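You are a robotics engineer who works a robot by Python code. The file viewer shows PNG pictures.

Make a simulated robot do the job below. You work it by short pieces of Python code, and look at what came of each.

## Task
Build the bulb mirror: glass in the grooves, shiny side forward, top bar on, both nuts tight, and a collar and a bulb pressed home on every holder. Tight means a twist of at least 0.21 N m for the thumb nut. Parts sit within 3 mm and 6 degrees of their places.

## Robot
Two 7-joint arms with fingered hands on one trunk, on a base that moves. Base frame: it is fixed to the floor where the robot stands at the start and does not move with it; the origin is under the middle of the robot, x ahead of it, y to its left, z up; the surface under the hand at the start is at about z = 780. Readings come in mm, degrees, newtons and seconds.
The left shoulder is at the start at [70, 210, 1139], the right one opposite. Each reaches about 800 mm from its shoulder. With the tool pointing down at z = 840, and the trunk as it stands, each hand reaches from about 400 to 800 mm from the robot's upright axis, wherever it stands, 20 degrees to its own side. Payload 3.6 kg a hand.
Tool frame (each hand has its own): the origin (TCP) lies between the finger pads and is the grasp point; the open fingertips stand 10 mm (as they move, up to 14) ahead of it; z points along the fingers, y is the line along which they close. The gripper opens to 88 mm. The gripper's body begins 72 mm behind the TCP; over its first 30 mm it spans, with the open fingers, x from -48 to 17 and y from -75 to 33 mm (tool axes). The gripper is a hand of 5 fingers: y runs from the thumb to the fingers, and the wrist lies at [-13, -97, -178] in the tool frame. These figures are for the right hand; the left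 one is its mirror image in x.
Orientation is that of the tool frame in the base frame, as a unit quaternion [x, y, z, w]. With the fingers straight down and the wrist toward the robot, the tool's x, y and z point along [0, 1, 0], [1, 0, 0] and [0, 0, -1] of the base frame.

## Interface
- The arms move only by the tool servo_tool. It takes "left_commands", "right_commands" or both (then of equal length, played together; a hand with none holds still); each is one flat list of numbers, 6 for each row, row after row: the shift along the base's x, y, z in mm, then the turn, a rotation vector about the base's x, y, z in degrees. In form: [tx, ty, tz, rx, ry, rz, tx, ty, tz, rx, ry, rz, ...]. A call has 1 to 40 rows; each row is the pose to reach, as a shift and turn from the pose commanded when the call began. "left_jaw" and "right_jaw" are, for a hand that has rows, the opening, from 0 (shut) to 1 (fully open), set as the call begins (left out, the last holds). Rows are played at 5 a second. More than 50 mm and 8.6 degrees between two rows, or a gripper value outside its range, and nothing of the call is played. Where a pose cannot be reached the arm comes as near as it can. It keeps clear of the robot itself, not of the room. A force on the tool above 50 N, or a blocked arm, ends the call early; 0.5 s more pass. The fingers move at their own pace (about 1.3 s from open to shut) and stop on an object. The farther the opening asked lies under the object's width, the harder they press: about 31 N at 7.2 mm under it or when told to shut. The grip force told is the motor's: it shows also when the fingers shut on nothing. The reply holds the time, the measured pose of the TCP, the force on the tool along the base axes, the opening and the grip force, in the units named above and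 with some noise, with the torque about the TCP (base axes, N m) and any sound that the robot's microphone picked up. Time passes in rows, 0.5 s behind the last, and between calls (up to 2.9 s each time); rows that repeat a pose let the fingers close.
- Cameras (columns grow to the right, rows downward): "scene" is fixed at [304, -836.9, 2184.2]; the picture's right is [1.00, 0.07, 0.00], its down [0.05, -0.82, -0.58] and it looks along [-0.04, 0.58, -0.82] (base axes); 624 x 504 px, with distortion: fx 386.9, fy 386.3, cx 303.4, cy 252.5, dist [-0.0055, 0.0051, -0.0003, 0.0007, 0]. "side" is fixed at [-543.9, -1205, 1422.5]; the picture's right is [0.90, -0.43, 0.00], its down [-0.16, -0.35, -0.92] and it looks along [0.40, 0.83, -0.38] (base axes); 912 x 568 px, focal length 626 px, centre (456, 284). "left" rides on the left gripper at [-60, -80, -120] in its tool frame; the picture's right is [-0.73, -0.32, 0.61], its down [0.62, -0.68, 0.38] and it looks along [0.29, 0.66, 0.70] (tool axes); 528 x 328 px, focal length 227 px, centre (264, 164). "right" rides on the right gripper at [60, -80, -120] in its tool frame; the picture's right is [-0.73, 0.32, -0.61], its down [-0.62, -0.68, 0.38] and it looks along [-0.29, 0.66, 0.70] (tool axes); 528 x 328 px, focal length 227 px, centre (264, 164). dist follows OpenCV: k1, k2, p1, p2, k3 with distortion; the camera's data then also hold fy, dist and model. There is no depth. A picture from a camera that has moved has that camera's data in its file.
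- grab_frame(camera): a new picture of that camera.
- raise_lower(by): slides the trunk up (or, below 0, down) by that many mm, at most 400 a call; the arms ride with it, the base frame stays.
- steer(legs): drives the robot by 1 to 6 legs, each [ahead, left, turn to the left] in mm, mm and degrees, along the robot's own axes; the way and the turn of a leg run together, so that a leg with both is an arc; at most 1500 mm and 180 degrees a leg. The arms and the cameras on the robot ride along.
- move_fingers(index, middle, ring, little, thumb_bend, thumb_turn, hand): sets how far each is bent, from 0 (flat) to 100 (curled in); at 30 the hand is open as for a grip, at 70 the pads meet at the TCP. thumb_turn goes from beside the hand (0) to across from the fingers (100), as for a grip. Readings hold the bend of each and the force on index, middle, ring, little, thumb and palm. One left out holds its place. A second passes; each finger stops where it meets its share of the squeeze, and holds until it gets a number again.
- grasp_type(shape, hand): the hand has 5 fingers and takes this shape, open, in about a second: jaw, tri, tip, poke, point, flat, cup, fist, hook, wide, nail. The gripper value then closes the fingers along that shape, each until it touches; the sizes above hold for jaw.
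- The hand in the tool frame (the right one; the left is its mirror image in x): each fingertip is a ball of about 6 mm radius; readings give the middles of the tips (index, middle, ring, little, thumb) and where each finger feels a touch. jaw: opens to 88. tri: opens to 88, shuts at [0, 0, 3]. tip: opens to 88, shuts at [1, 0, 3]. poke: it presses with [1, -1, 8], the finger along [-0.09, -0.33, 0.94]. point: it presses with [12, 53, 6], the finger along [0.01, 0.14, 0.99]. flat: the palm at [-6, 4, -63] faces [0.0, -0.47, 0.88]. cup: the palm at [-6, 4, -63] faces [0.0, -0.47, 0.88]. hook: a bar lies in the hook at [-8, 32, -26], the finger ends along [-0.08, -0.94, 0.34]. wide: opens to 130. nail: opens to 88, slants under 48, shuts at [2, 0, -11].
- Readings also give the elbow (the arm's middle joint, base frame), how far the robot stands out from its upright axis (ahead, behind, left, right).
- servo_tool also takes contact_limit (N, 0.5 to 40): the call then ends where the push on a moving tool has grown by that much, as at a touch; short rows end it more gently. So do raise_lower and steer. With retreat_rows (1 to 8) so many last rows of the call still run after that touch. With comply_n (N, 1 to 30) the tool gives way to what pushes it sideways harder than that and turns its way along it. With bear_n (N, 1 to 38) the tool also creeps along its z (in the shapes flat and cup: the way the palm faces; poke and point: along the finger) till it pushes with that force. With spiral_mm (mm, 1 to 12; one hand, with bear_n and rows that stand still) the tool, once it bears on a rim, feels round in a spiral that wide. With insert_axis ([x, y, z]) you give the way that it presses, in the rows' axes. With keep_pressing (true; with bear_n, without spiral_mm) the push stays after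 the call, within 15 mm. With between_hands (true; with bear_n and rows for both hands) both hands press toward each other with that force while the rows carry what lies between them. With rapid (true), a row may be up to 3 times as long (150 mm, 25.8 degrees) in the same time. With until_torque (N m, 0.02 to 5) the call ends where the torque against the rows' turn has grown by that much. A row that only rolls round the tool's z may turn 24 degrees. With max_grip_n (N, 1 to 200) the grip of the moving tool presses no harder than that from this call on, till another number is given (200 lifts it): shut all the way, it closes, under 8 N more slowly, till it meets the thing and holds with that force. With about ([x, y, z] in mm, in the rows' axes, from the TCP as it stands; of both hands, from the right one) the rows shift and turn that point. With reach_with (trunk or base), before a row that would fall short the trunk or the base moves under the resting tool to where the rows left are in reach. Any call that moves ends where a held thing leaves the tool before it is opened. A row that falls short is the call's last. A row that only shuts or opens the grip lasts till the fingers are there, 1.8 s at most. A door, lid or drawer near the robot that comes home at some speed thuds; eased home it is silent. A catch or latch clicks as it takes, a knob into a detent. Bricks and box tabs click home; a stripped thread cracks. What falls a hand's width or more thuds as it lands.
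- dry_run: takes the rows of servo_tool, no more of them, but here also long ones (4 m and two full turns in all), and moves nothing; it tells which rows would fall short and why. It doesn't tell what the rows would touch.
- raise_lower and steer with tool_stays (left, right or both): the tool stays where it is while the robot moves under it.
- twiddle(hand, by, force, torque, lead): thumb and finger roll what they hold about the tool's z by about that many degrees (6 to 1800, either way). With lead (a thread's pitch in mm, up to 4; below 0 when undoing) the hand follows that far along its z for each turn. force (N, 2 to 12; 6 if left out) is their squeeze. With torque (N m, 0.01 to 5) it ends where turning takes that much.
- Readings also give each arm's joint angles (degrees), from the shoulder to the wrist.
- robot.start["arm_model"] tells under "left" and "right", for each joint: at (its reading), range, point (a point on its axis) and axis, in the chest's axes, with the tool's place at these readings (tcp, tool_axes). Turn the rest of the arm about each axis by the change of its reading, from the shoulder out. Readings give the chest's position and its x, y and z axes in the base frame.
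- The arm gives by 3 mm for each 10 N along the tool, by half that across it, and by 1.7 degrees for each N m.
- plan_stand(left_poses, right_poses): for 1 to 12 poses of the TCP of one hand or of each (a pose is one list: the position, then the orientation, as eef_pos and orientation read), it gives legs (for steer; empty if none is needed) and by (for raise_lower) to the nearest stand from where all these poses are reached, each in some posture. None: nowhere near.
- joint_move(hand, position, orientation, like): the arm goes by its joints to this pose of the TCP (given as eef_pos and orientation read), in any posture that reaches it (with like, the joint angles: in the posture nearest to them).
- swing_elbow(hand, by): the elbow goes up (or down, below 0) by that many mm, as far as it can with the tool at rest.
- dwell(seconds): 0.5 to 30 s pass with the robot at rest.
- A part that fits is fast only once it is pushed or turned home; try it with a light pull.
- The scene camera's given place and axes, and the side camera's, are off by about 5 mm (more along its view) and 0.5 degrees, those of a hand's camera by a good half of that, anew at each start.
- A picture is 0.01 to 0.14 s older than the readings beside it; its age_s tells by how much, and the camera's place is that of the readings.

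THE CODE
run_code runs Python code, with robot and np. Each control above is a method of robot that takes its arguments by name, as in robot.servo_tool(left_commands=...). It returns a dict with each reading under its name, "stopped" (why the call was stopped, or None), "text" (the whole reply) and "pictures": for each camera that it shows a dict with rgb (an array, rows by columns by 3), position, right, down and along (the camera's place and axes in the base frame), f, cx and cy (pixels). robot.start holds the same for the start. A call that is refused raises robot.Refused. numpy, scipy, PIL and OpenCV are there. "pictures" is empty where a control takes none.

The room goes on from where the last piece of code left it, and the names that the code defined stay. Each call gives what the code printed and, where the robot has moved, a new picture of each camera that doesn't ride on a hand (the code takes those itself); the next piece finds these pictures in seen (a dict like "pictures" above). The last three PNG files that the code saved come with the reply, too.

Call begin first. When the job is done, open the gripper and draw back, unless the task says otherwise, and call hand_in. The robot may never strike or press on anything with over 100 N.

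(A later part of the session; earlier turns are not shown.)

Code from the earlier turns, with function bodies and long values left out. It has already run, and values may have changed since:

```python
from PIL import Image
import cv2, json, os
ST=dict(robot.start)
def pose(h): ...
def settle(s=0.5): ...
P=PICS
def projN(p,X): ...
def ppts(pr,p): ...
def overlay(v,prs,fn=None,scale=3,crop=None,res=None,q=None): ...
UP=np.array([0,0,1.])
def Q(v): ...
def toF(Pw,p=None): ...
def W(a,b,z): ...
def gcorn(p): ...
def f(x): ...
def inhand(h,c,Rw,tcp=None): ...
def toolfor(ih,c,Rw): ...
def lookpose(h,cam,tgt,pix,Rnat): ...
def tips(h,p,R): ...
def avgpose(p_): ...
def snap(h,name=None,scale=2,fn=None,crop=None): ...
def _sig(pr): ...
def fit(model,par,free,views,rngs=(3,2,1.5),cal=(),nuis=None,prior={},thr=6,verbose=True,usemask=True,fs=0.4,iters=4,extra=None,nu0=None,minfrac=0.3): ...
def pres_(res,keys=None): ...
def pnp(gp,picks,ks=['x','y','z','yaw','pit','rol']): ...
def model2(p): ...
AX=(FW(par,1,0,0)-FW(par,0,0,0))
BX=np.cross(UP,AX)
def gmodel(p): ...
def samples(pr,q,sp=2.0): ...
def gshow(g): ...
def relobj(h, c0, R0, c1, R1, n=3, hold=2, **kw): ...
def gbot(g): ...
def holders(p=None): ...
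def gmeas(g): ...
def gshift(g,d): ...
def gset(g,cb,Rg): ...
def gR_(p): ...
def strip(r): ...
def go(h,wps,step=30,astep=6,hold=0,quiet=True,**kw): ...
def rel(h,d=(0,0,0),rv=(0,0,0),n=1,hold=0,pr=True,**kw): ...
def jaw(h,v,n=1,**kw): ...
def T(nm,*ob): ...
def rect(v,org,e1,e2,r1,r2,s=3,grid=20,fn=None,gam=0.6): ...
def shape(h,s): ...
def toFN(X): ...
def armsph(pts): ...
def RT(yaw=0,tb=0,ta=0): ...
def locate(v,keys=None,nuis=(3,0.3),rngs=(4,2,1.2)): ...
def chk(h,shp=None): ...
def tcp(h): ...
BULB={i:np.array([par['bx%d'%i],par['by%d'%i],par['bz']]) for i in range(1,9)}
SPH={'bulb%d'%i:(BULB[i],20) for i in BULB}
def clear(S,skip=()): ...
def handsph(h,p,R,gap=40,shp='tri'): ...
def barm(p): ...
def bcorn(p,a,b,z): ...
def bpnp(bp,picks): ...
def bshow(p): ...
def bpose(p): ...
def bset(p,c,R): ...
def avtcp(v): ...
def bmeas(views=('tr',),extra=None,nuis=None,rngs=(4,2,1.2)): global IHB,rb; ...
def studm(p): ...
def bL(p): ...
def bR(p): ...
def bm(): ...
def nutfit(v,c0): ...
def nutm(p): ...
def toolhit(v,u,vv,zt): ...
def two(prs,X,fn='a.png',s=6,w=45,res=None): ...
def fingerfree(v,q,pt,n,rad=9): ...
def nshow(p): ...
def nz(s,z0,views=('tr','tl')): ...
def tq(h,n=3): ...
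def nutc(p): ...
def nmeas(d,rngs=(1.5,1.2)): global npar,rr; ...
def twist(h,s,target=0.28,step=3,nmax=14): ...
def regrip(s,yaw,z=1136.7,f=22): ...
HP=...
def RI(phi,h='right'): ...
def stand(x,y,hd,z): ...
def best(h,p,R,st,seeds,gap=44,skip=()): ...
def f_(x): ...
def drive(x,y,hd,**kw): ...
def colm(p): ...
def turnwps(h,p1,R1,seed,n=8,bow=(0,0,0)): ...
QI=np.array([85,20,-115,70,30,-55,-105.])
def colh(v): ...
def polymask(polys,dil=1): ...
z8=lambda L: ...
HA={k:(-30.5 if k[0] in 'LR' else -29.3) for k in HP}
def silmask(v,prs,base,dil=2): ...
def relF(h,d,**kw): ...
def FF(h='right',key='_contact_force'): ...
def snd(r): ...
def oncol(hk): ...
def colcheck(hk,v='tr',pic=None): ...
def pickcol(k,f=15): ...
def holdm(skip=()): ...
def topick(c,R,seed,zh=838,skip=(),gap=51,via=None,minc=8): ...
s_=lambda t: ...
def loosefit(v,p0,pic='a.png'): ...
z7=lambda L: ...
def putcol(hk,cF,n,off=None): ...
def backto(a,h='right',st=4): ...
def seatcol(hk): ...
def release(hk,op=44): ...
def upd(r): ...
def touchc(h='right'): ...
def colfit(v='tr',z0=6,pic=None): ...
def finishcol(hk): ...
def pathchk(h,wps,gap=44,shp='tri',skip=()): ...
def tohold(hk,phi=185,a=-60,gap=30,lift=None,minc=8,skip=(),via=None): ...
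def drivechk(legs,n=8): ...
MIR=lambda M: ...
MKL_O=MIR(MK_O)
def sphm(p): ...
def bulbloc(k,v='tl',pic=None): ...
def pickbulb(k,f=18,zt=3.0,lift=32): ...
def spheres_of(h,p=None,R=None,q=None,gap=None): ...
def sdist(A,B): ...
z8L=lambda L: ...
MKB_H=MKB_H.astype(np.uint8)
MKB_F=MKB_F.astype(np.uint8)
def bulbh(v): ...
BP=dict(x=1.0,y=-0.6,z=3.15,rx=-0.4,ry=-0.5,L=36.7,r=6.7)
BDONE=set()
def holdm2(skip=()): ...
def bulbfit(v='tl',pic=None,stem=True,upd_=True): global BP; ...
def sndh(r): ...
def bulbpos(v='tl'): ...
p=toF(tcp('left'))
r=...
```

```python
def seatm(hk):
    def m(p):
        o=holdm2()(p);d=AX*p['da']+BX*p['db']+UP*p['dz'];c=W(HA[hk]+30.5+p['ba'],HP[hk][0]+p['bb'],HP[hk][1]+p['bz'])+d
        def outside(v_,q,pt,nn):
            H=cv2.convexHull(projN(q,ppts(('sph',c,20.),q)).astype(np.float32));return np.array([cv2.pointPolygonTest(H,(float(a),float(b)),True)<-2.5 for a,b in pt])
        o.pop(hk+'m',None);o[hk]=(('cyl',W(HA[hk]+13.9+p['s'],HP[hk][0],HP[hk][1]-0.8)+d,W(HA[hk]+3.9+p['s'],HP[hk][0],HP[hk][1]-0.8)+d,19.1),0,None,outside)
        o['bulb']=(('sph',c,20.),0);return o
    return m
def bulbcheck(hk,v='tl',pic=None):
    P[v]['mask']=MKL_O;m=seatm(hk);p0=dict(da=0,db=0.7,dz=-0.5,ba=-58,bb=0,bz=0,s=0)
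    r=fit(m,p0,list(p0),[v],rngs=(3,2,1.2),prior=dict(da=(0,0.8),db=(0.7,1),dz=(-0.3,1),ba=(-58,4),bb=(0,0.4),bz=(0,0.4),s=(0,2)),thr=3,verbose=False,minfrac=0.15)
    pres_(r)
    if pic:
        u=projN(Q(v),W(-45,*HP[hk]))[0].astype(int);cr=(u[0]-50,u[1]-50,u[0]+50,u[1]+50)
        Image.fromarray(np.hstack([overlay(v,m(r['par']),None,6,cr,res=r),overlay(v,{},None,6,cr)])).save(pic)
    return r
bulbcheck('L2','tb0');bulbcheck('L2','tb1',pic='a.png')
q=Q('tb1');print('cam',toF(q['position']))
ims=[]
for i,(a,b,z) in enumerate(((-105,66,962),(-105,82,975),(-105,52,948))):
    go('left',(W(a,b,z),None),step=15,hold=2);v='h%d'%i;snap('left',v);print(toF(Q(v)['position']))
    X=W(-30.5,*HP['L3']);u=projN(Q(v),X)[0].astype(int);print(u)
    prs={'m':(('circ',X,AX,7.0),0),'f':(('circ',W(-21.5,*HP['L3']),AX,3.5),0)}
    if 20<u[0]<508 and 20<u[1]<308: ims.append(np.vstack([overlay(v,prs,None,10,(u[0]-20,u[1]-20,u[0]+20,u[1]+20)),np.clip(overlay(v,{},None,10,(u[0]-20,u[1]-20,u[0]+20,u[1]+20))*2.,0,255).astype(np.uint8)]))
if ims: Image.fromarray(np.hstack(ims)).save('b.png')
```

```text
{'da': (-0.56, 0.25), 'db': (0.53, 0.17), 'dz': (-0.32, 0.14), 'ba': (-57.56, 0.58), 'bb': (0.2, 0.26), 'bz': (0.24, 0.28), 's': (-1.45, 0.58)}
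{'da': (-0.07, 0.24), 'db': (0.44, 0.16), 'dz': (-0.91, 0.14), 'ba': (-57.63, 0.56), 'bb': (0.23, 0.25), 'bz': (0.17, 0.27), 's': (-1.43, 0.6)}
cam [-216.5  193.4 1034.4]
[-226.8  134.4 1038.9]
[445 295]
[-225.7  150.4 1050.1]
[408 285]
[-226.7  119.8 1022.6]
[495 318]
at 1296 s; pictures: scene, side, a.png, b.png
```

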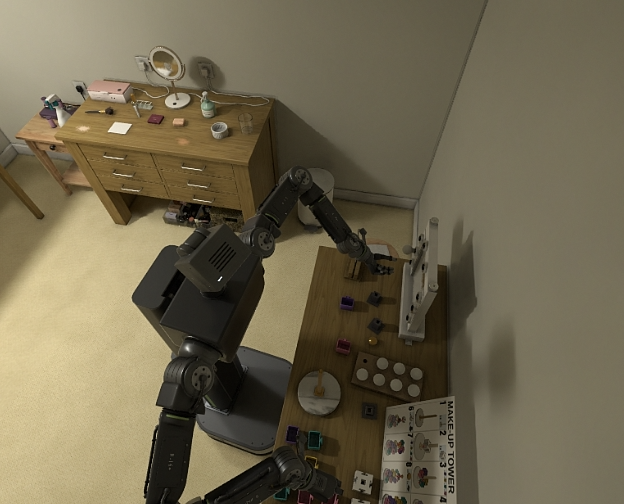

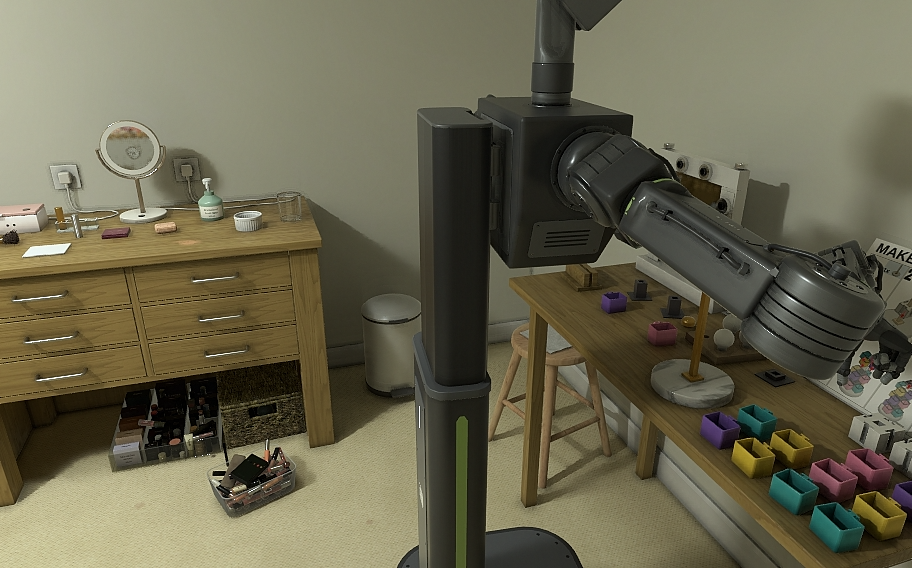

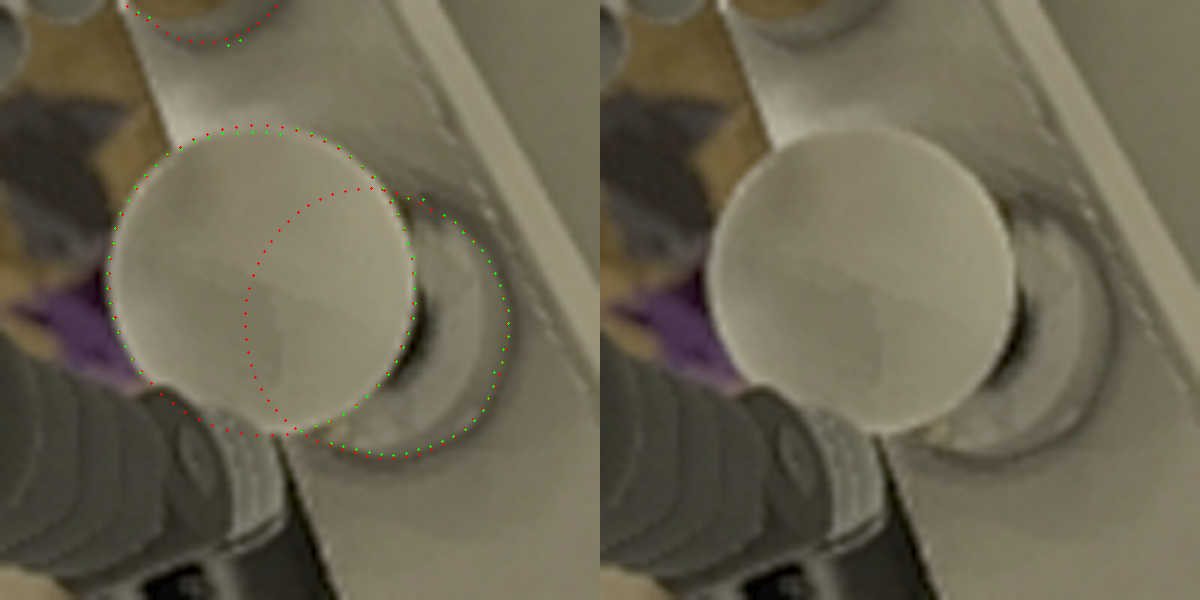

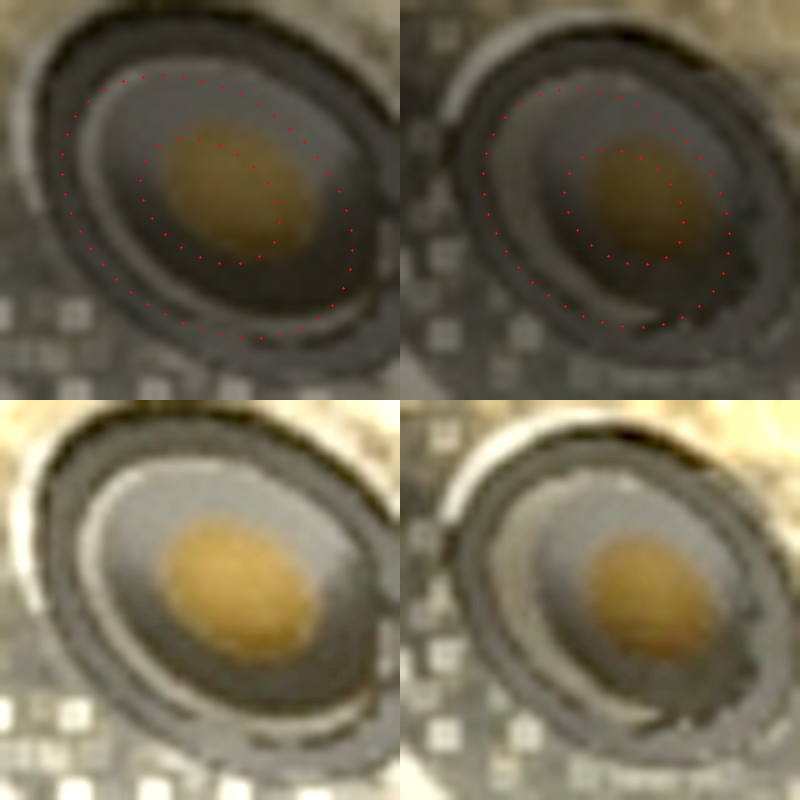

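```python
BC=-57.6
def addbulb(hk): BDONE.add(hk);SPH['on'+hk]=(W(HA[hk]+30.5+BC,*HP[hk]),21.)
addbulb('L2');print(SPH['bulb2'])
QPL=np.array([60,50,-90,107,45,-42,30.])
def tobulb(k,yaw,seed=QPL):
    c=toF(BULB[k]);pf=toF(pose('left')[0])
    w0=[(W(-120,pf[1],pf[2]+(22 if pf[2]<900 else 0)),None),(W(-150,pf[1]*0.7,min(1030,max(pf[2],960))),None)]
    if pathchk('left',w0,gap=52)<3: return False
    r=go('left',w0,step=20)
    wps=turnwps('left',W(min(c[0],-150),-230,945),RT(yaw),seed,bow=-25*AX)
    if pathchk('left',wps,gap=52)<30: return False
    r=go('left',wps,step=30,astep=6,hold=1);chk('left')
    if r['stopped'] or strip(r): return False
    wps=[(W(c[0]-10,c[1],915),RT(yaw)),(W(c[0],c[1],880),None)]
    print('at grip',clear(handsph('left',W(c[0],c[1],827.4),RT(yaw),52),('bulb%d'%k,)))
    if pathchk('left',wps,gap=52)<15: return False
    r=go('left',wps,step=18,hold=2);chk('left');return not(r['stopped'] or strip(r))
def bulbto(hk,phi=185,a=-94,pre=None):
    global BP
    BP=dict(x=0.7,y=-0.7,z=3.15,rx=-0.3,ry=-0.8,L=36.7,r=6.7)
    b,z=HP[hk];pf=toF(pose('left')[0])
    w0=[(W(pf[0],pf[1],890),None),(W(min(pf[0],-170),-250,940),None)]
    if pathchk('left',w0,gap=32)<10: return False
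    r=go('left',w0,step=20)
    wps=turnwps('left',W(-155,b*0.8,max(z,960)),RI(phi,'left'),QI,bow=-25*AX)
    if pathchk('left',wps,gap=32)<30: return False
    r=go('left',wps,step=30,astep=6,hold=1);chk('left')
    if r['stopped'] or strip(r): return False
    wps=pre or [(W(a-25,b,z+(25 if z<900 else -0.5)),RI(phi,'left')),(W(a,b+0.5,z-0.8),None)]
    if pathchk('left',wps,gap=32)<6: return False
    r=go('left',wps,step=12,hold=2);chk('left');return not(r['stopped'] or strip(r))
ARMMIN=35
ok=tobulb(3,-51) and pickbulb(3);print(ok)
if ok: ok=bulbto('L1');print(ok)
if ok: snap('left','tl');tF,n,cF=bulbfit(pic='a.png',stem=False)
```

```text
(array([ 536.7, -350.9,  824.4]), 20)
path hand (67, 'onL2', 17, [-120.0, 52.0, 948.0]) arm (170, 'stand', 14) margin 24 q end [ 40.  96. -82. 120. -12. -27. -71.]
q1 [ 73.  63. -92. 114.  69. -42.  12.] 0.0
path hand (77, 'sp2', 18, [-155.0, 18.0, 959.0]) arm (121, 'bar', 14) margin 11 q end [ 54.  61. -69. 114.  66. -50.   7.]
left pF [-149.6 -229.6  944.5] q [ 54.  62. -67. 114.  66. -51.   7.] elbF [-385.   81. 1146.] arm [('bar', (121, 14)), ('holdR', (136, 14))] hand [('bulb2', (102, 23)), ('postR', (104, 13)), ('holdR', (104, 13))]
at grip [('bulb4', (10, 22)), ('bulb7', (10, 19)), ('bulb2', (17, 16))]
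path hand (36, 'bulb3', 17, [-35.0, -300.0, 880.0]) arm (40, 'bar', 14) margin 30 q end [ 59.  35. -74.  76.  71. -45.  -8.]
left pF [ -36.2 -300.2  880.4] q [ 57.  35. -70.  76.  69. -47.  -9.] elbF [-310.  -32. 1103.] arm [('bar', (40, 14)), ('postR', (47, 14))] hand [('bulb3', (36, 23)), ('bulb7', (38, 20)), ('bar', (39, 2))]
bulb 3 [ -35.8 -300.4  824.8] moved [-1.2  0.3  0.4] n 56 med 0.19
centre in tool [-0.7 -1.5  1.7]
jaw 0.0 gap 30.2 grip 17.5 F [-0.01, -0.03, 0.04] T [-0.04, 0.01, 0.01] tips [[-6.5, 19.9, 2.5], [7.7, 20.6, 2.8], [20.9, -3.8, -54.6], [31.0, -5.4, -59.0], [0.0, -24.8, 1.7]] ff [8.8, 8.9, 0.0, 0.0, 17.9, 0.0] touch [[-6.0, 17.0, 3.0], [8.0, 17.5, 2.7], None, None, [1.0, -21.0, 2.6]] None []
F [-0.5, -0.4, -0.4] gap 30.0 [8.7, 9.0, 0.0, 0.0, 18.0, 0.0] [[-7.0, 17.1, 2.7], [6.8, 17.0, 2.9], None, None, [1.2, -22.9, 1.0]]
True
path hand (36, 'bar', 2, [-35.0, -300.0, 890.0]) arm (39, 'bar', 14) margin 26 q end [ 57.  61. -74. 118.  61. -50.  15.]
q1 [  75.  101. -113.  112.   -6.  -14.  -81.] 0.0
path hand (72, 'onL2', 20, [-155.0, 100.0, 960.0]) arm (152, 'bar', 14) margin 8 q end [ 40. 100. -84. 112. -26. -16. -56.]
left pF [-153.8   98.9  960.6] q [ 35. 101. -79. 112. -27. -16. -53.] elbF [-535.  151. 1264.] arm [('stand', (191, 14)), ('onL2', (223, 14))] hand [('onL2', (71, 20)), ('stand', (88, 18)), ('holdL', (114, 20))]
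path hand (38, 'onL2', 17, [-107.0, 125.0, 892.0]) arm (101, 'stand', 14) margin 36 q end [ 37.  82. -82.  86. -53. -10. -31.]
left pF [-94.8 125.3 879. ] q [ 37.  82. -82.  86. -55. -11. -28.] elbF [-480.  138. 1182.] arm [('stand', (99, 14)), ('table', (144, 14))] hand [('stand', (40, 11)), ('onL2', (43, 17)), ('table', (48, 18))]
True
{'x': 0.34, 'y': 0.12, 'z': 2.8, 'rx': -0.3, 'ry': -0.8, 'L': 36.7, 'r': 6.7} n 31 0
{'da': (0.07, 0.31), 'db': (1.02, 0.17), 'dz': (-1.51, 0.12)}
[('R1', 22), ('R1m', 11), ('L2', 21), ('L1', 43), ('L1m', 19)]
centre F [-91.4 123.7 880. ] tip F [-54.7 124.3 879.9] dir deg [ 1.  -0.1]
at 1326 s; pictures: scene, side, b.png, a.png
```

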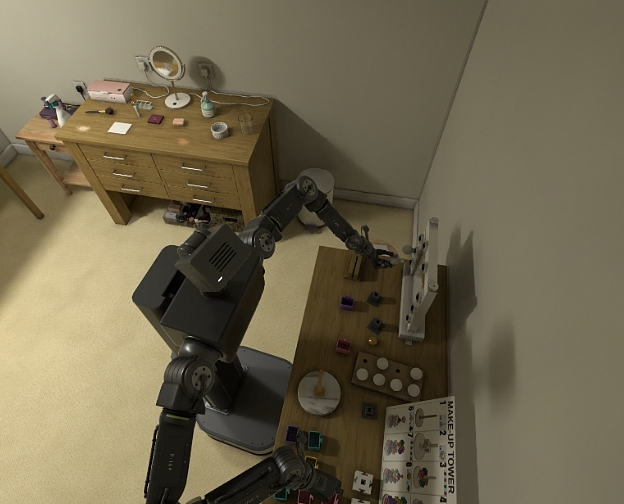

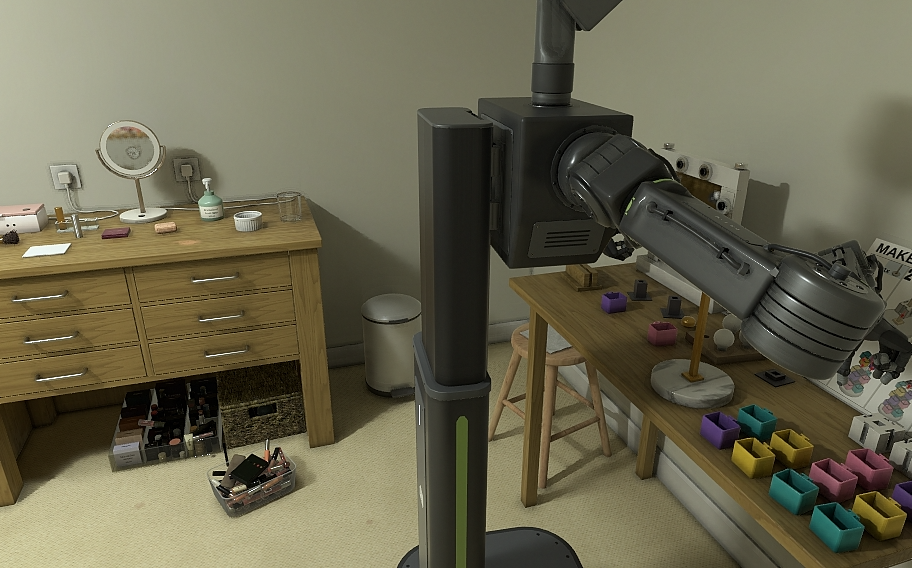

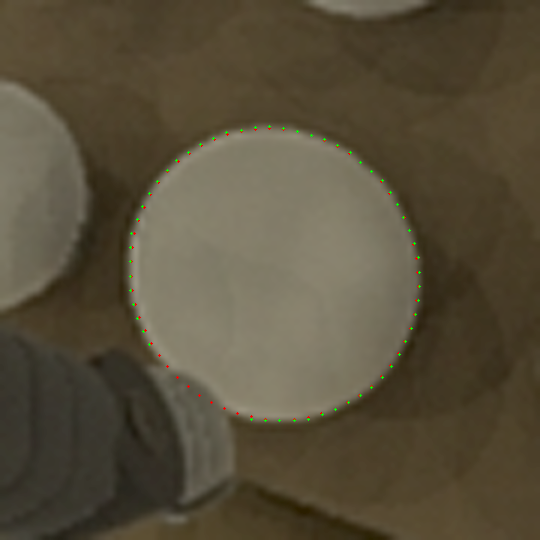

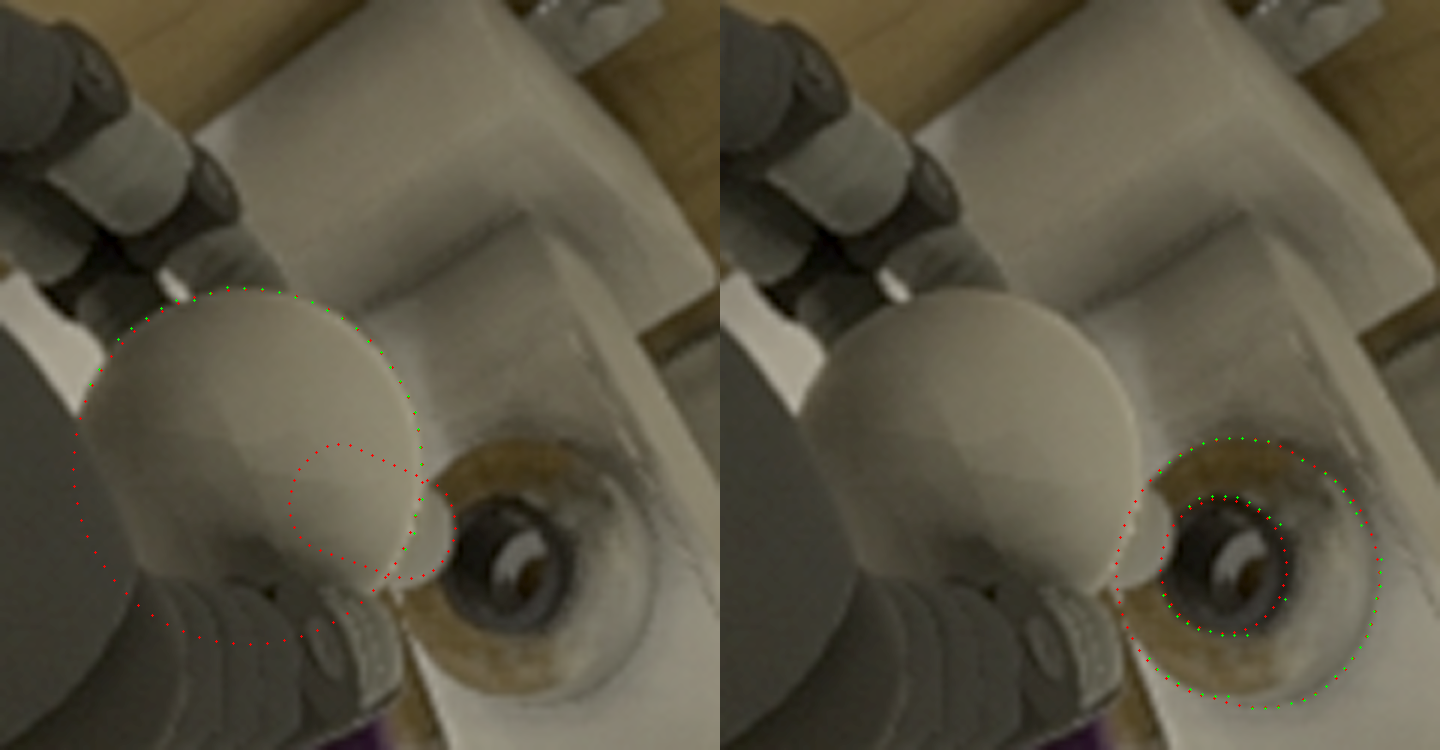

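```python
def feedbulb(hk,tF,n):
    relF('left',np.array([HA[hk]-9.5,*HP[hk]])-tF,n=3,hold=2,pr=False)
    snap('left','tl');tF,n,cF=bulbfit(pic='a.png')
    ax=np.cross(n,AX);ang=np.degrees(np.arcsin(np.linalg.norm(ax)));rv=ax/np.linalg.norm(ax)*ang*0.7 if ang>2 else np.zeros(3)
    d=np.array([HA[hk]-4.5,*HP[hk]])-tF;d=AX*d[0]+BX*d[1]+UP*d[2]-np.cross(np.radians(rv),n*39.8)
    rel('left',d,rv,n=3,hold=2,pr=False);snap('left','tl2')
    r=relF('left',(19,0,0),n=19,contact_limit=2,pr=False);snap('left','tl3');ih,cw=bulbpos('tl3')
    print('heard',sndh(r),'F',FF('left'),'in hand',ih,'centre',cw,'depth',round(cw[0]+36.7-HA[hk],1))
    Image.fromarray(np.hstack([overlay(v,{},None,6,(250,170,345,255)) for v in('tl2','tl3')])).save('b.png')
    return any('snap' in s for s in sndh(r))
def relieve(h='left',n=2):
    for i in range(n):
        settle(0.5);F=FF(h,'_mean force')
        if max(abs(F[1]),abs(F[2]))<1: break
        relF(h,(0,np.clip(F[1]*0.55,-3,3),np.clip(F[2]*0.4,-3,3)),hold=1,pr=False)
def homebulb(hk):
    relieve();heard=[]
    for i in range(6):
        r=relF('left',(1.5,0,0),hold=2,pr=False);F=FF('left','_mean force');heard+=sndh(r)
        if F[0]<-9 or max(abs(F[1]),abs(F[2]))>6: break
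    snap('left','tl');print('pressed',F,*bulbpos(),heard)
    r=relF('left',(F[0]*0.45,0,0),n=2,hold=2,pr=False)
    for i in range(5):
        r=relF('left',(-1,0,0),hold=2,pr=False);F=FF('left','_mean force');heard+=sndh(r)
        if F[0]>2.5: break
    snap('left','tl');ih,cw=bulbpos();print('pulled',F,ih,cw,heard)
    if F[0]<=2.5: print('NOT FAST');return False
    relF('left',(F[0]*0.5,0,0),hold=1,pr=False)
    jaw('left',52/88,n=3)
    if not backto(-92 if hk!='R1' else -84,'left'): return False
    addbulb(hk);snap('left','tl');bulbcheck(hk,pic='c.png');chk('left');return True
ok=feedbulb('L1',tF,n)
if ok: print(homebulb('L1'))
```

```text
{'x': 0.29, 'y': 0.12, 'z': 2.65, 'rx': 1.13, 'ry': 0.51, 'L': 36.7, 'r': 6.7} n 33 12
{'da': (0.76, 0.29), 'db': (1.1, 0.18), 'dz': (-0.42, 0.12)}
[('R1', 22), ('R1m', 11), ('L2', 20), ('L1', 34), ('L1m', 12)]
centre F [-76.4 124.8 880.1] tip F [-39.7 124.7 881.1] dir deg [-0.2  1.4]
  !! stopped in row 19 (left hand): the force on the tool changed by as much as was asked; the commanded pose now lies on the row's line, as far along as the tool got []
heard [] F [-0.9 -0.4 -1.2] in hand [ 0.5 -0.1  2.5] centre [-55.7 125.7 879.3] depth 11.5
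at 1332 s; pictures: scene, side, a.png, b.png
```

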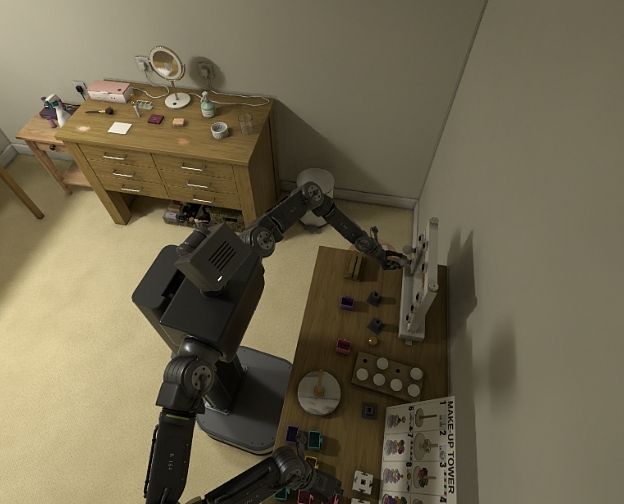

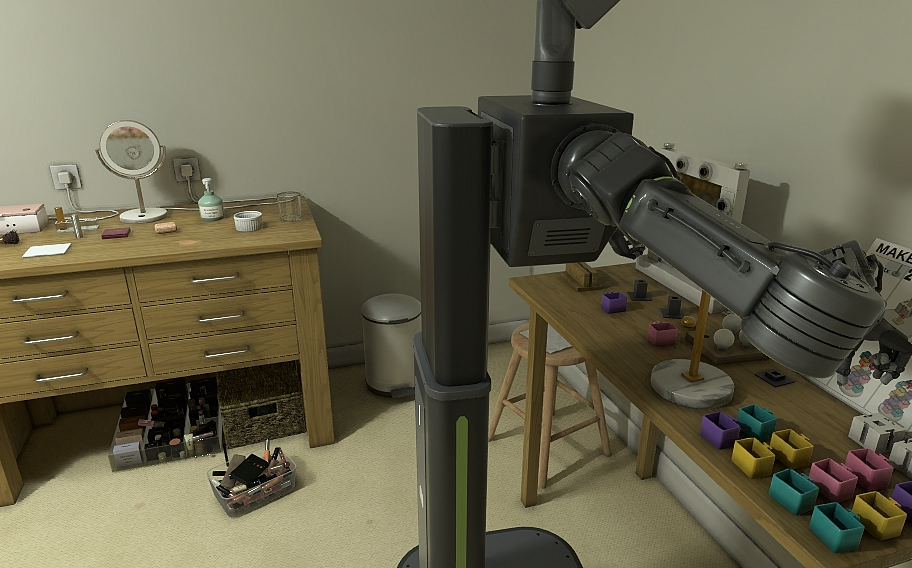

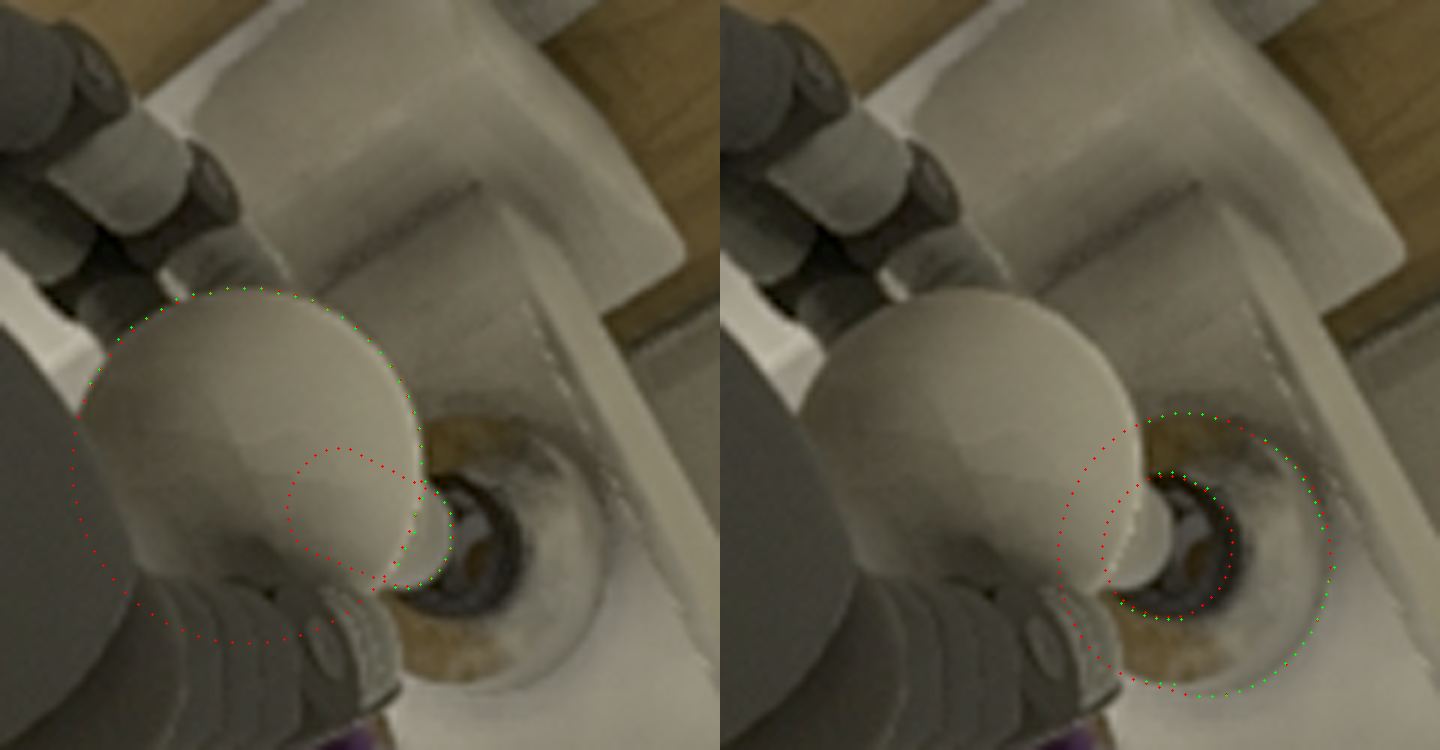

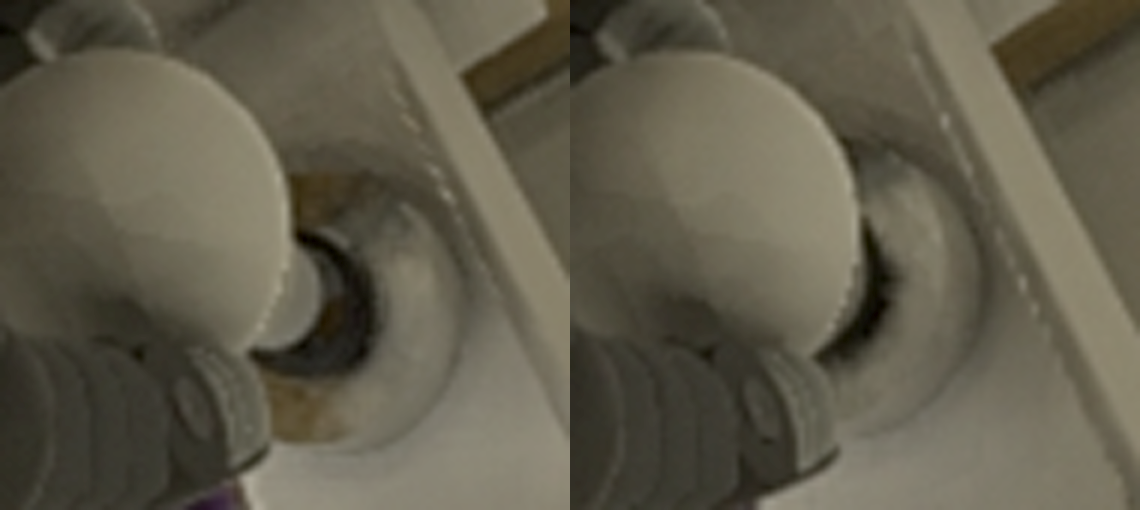

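```python
def bulbrel(hk,v='tl'):
    ih,cw=bulbpos(v);m=bulbh(v);mm=m(dict(BP,x=ih[0],y=ih[1],z=ih[2]));P[v]['mask']=silmask(v,[mm['s'][0]],MKB_F,dil=3)
    r3=fit(holdm2(),dict(da=0,db=0.7,dz=-0.5),['da','db','dz'],[v],rngs=(3,2,1.2),prior=dict(da=(0,0.8),db=(0.7,1.2),dz=(0,1.2)),thr=4,verbose=False,minfrac=0.2)
    return ih,cw,np.round(cw-np.array([r3['par'][k] for k in('da','db','dz')]),1)
print(*bulbrel('L1','tl3'))
for i in range(8):
    r=relF('left',(1,0,0),hold=2,pr=False);snap('left','tl');F=FF('left','_mean force')
    print(F,*bulbrel('L1'),sndh(r))
    if F[0]<-10 or abs(F[1])>6 or abs(F[2])>6: break
```

```text
[ 0.5 -0.1  2.5] [-55.7 125.7 879.3] [-55.4 125.1 879.7]
[-2.2  0.3 -0.6] [ 0.5 -0.1  2.4] [-55.6 125.5 879.2] [-55.3 124.8 879.7] []
  !! None ['heard: snap']
[-3.9 -0.1 -1.9] [ 0.5 -0.1  2. ] [-55.9 125.4 878.7] [-55.8 124.9 879.2] ['heard: snap']
[-6.2 -0.8 -1.4] [ 0.8 -0.1  1.7] [-55.9 125.5 878.7] [-55.8 124.9 879.2] []
[-7.8 -0.2 -1.8] [ 0.5 -0.1  1.6] [-55.6 125.  879.4] [-55.4 124.7 879.2] []
[-9.  -0.2 -0.6] [ 0.3 -0.   1.7] [-55.6 125.  879.3] [-55.6 124.8 879.1] []
[-10.9   0.2  -0.5] [ 0.4 -0.1  1.5] [-55.4 125.  879.3] [-55.4 124.8 879.1] []
at 1337 s; pictures: scene, side
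```

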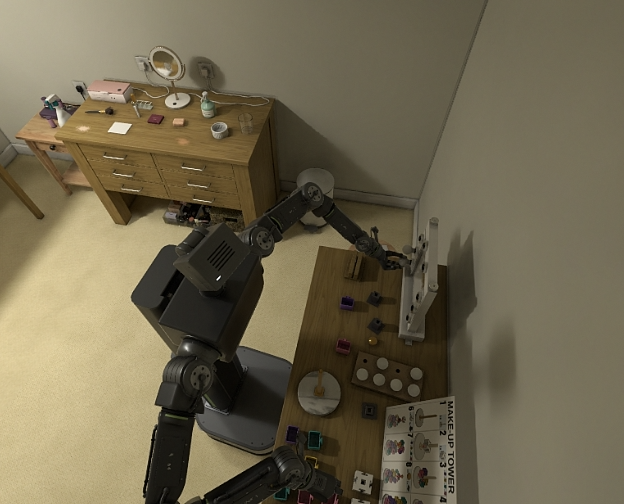

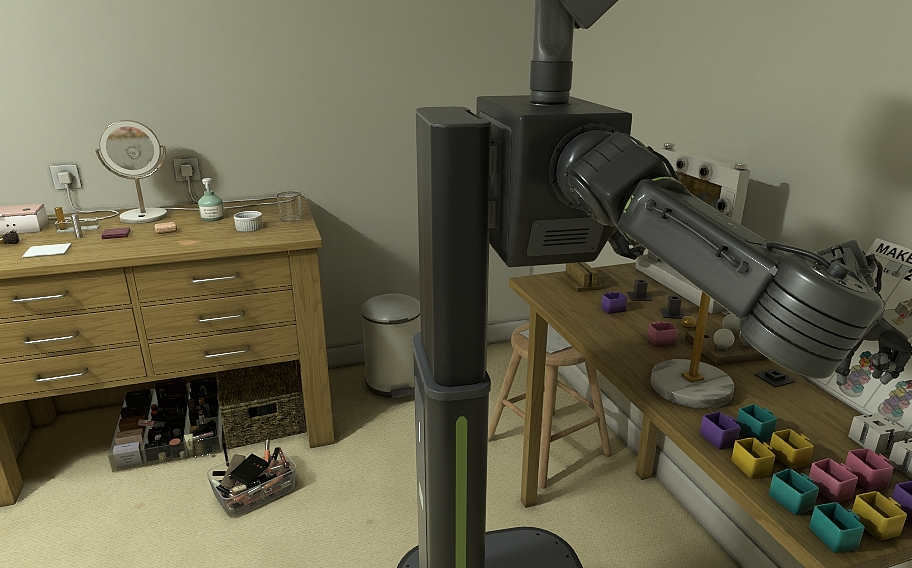

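```python
def pullrelease(hk):
    F=FF('left','_mean force');heard=[]
    r=relF('left',(min(0,F[0]*0.45),0,0),n=2,hold=2,pr=False)
    for i in range(6):
        r=relF('left',(-1,0,0),hold=2,pr=False);F=FF('left','_mean force');heard+=sndh(r)
        if F[0]>2.5: break
    snap('left','tl');print('pulled',F,*bulbrel(hk),heard)
    if F[0]<=2.5: print('NOT FAST');return False
    relF('left',(F[0]*0.5,0,0),hold=1,pr=False)
    jaw('left',52/88,n=3)
    if not backto(-92 if hk!='R1' else -84,'left'): return False
    addbulb(hk);snap('left','tl');bulbcheck(hk,pic='c.png');chk('left');return True
print(pullrelease('L1'))
go('left',[(W(-105,125,890),None),(W(-105,125,960),None)],step=15,hold=2);snap('left','tl');bulbcheck('L2',pic='a.png');bulbcheck('L1');
snap('scene','sc');rect('sc',W(0,0,920),AX,-BX,(-140,40),(-200,-40),s=5,grid=20,fn='b.png');
```

```text
pulled [ 4.   0.4 -1.8] [ 0.3 -0.1  2.8] [-55.7 125.8 878.8] [-55.7 124.8 879.2] []
jaw 0.5909090909090909 gap 52.6 grip 0.0 F [-0.05, -0.22, -0.06] T [0.01, 0.0, 0.03] tips [[-8.1, 32.1, 3.3], [7.4, 31.8, 4.6], [20.1, -6.1, -47.2], [30.1, -6.6, -52.7], [-1.0, -33.2, 2.7]] ff [0.0, 0.0, 0.0, 0.0, 0.0, 0.0] touch None None []
{'da': (0.0, 0.33), 'db': (0.22, 0.19), 'dz': (-0.32, 0.13), 'ba': (-57.46, 0.63), 'bb': (0.12, 0.25), 'bz': (0.15, 0.28), 's': (-0.45, 0.57)}
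left pF [-91.6 125.5 879.6] q [ 39.  82. -84.  85. -56. -11. -26.] elbF [-475.  136. 1185.] arm [('stand', (100, 14)), ('onL2', (142, 14))] hand [('onL1', (18, 17)), ('onL2', (31, 17)), ('table', (38, 18))]
True
{'da': (-0.01, 0.24), 'db': (0.07, 0.15), 'dz': (-0.79, 0.12), 'ba': (-57.8, 0.61), 'bb': (0.2, 0.25), 'bz': (0.22, 0.27), 's': (-1.55, 0.58)}
{'da': (-0.06, 0.26), 'db': (0.08, 0.15), 'dz': (-0.67, 0.12), 'ba': (-57.44, 0.56), 'bb': (0.12, 0.27), 'bz': (-0.02, 0.38), 's': (2.24, 0.54)}
at 1347 s; pictures: scene, side, c.png, a.png, b.png
```

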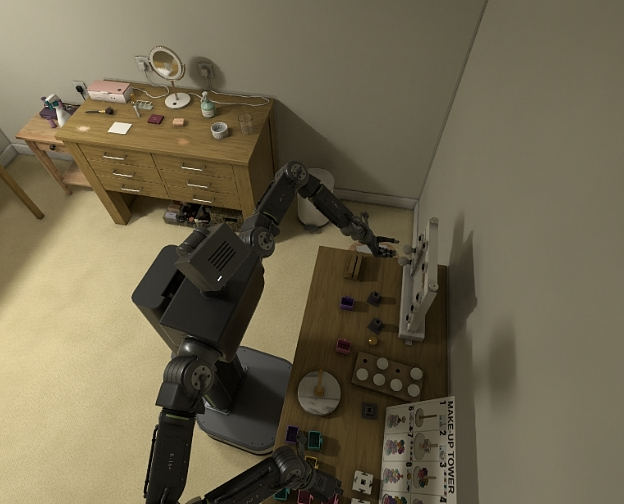

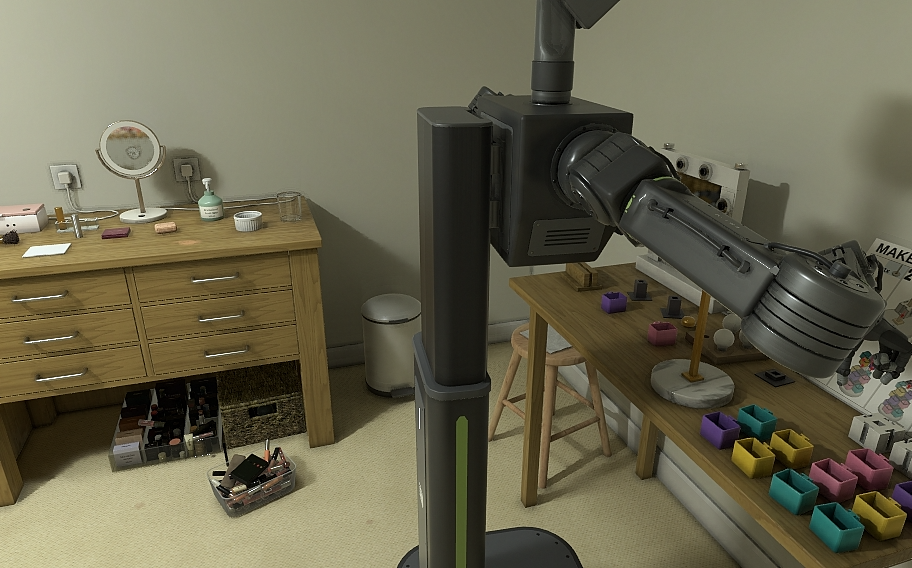

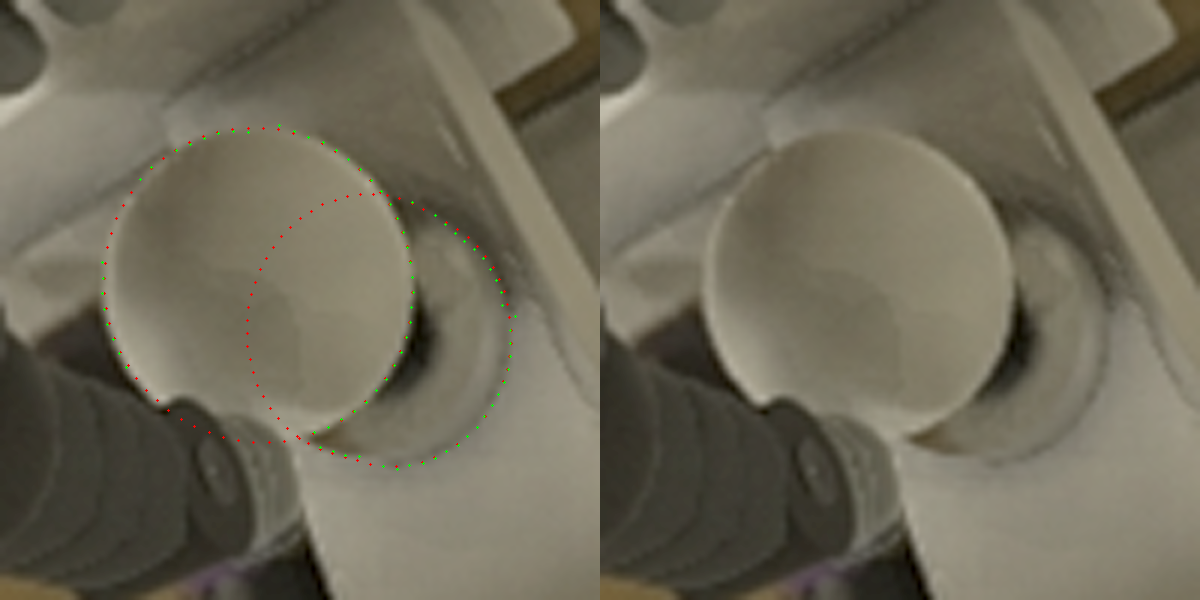

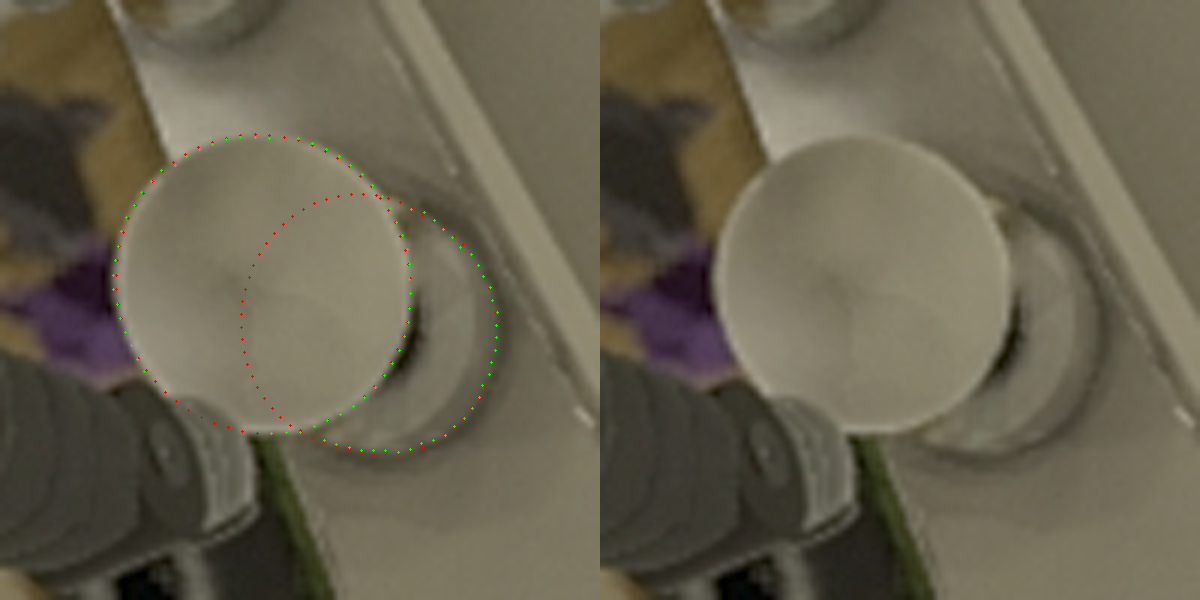

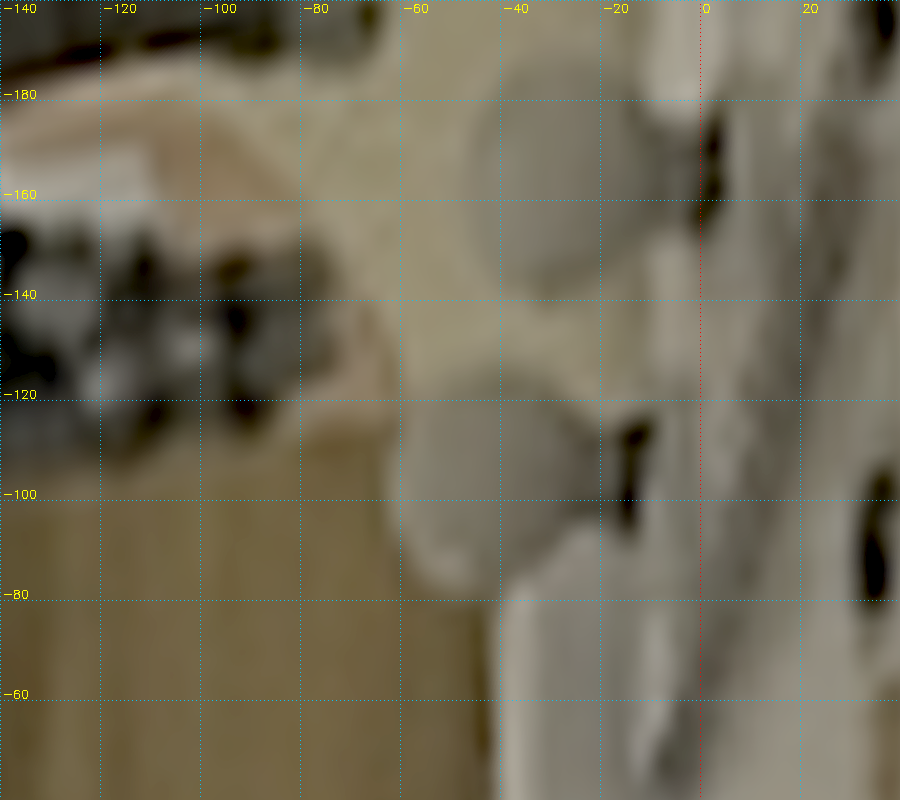

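```python
snap('left','va')
wps=[(W(-125,125,950),RI(150,'left')),(W(-115,125,935),RI(115,'left'))]
if pathchk('left',wps,gap=52)>15:
    go('left',wps,step=15,astep=6,hold=2);chk('left');snap('left','vb',fn='b.png')
def allm(keys):
    def m(p):
        o={}
        for k in HP:
            if k in BDONE:
                o[k]=(('sph',W(HA[k]+30.5+p.get('a'+k,BC),HP[k][0]+p.get('b'+k,0),HP[k][1]+p.get('z'+k,0)),20.),0)
            else:
                o[k]=(('cyl',W(HA[k]+13.9,HP[k][0],HP[k][1]-0.8),W(HA[k]+3.9,HP[k][0],HP[k][1]-0.8),19.1),0)
                o[k+'m']=(('cyl',W(HA[k]+2.5,*HP[k]),W(HA[k],*HP[k]),9.5),-1)
        return o
    return m
for v in('va','vb'): P[v]['mask']=MKL_O
p0={c+k:(BC if c=='a' else 0) for k in BDONE for c in'abz'}
r=fit(allm(BDONE),p0,list(p0),['va','vb'],rngs=(3,2,1.2),nuis=(0.8,0.06),thr=3,verbose=False,minfrac=0.2);pres_(r);print([(o[0],o[1],len(o[2])) for o in r['obs']]);print(r['nu'])
overlay('vb',allm(BDONE)(r['par']),'a.png',3,(200,100,528,328),res=r);
```

```text
path hand (31, 'onL2', 17, [-109.0, 125.0, 959.0]) arm (91, 'stand', 14) margin 15 q end [  32.   79.  -80.  101.  -25.  -66. -119.]
left pF [-115.1  126.2  932.9] q [  32.   80.  -80.  100.  -26.  -65. -118.] elbF [-476.  132. 1172.] arm [('stand', (90, 14)), ('purple', (109, 14))] hand [('onL2', (36, 17)), ('onL1', (42, 23)), ('stand', (57, 13))]
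{'aL2': (-57.84, 0.39), 'bL2': (0.13, 0.15), 'zL2': (0.35, 0.21), 'aL1': (-58.1, 0.73), 'bL1': (0.3, 0.26), 'zL1': (0.96, 0.57)}
[('va', 'R1', 8), ('va', 'R2', 21), ('va', 'R2m', 13), ('va', 'L3', 26), ('va', 'L2', 55), ('va', 'L1', 33), ('vb', 'L3', 45), ('vb', 'L3m', 28), ('vb', 'L2', 63), ('vb', 'L1', 19)]
{'va': array([ 0.3, -0.2,  0.7, -0. , -0. , -0. ]), 'vb': array([ 0.1, -1.1, -0.1,  0. ,  0. , -0. ])}
at 1350 s; pictures: scene, side, b.png, a.png
```

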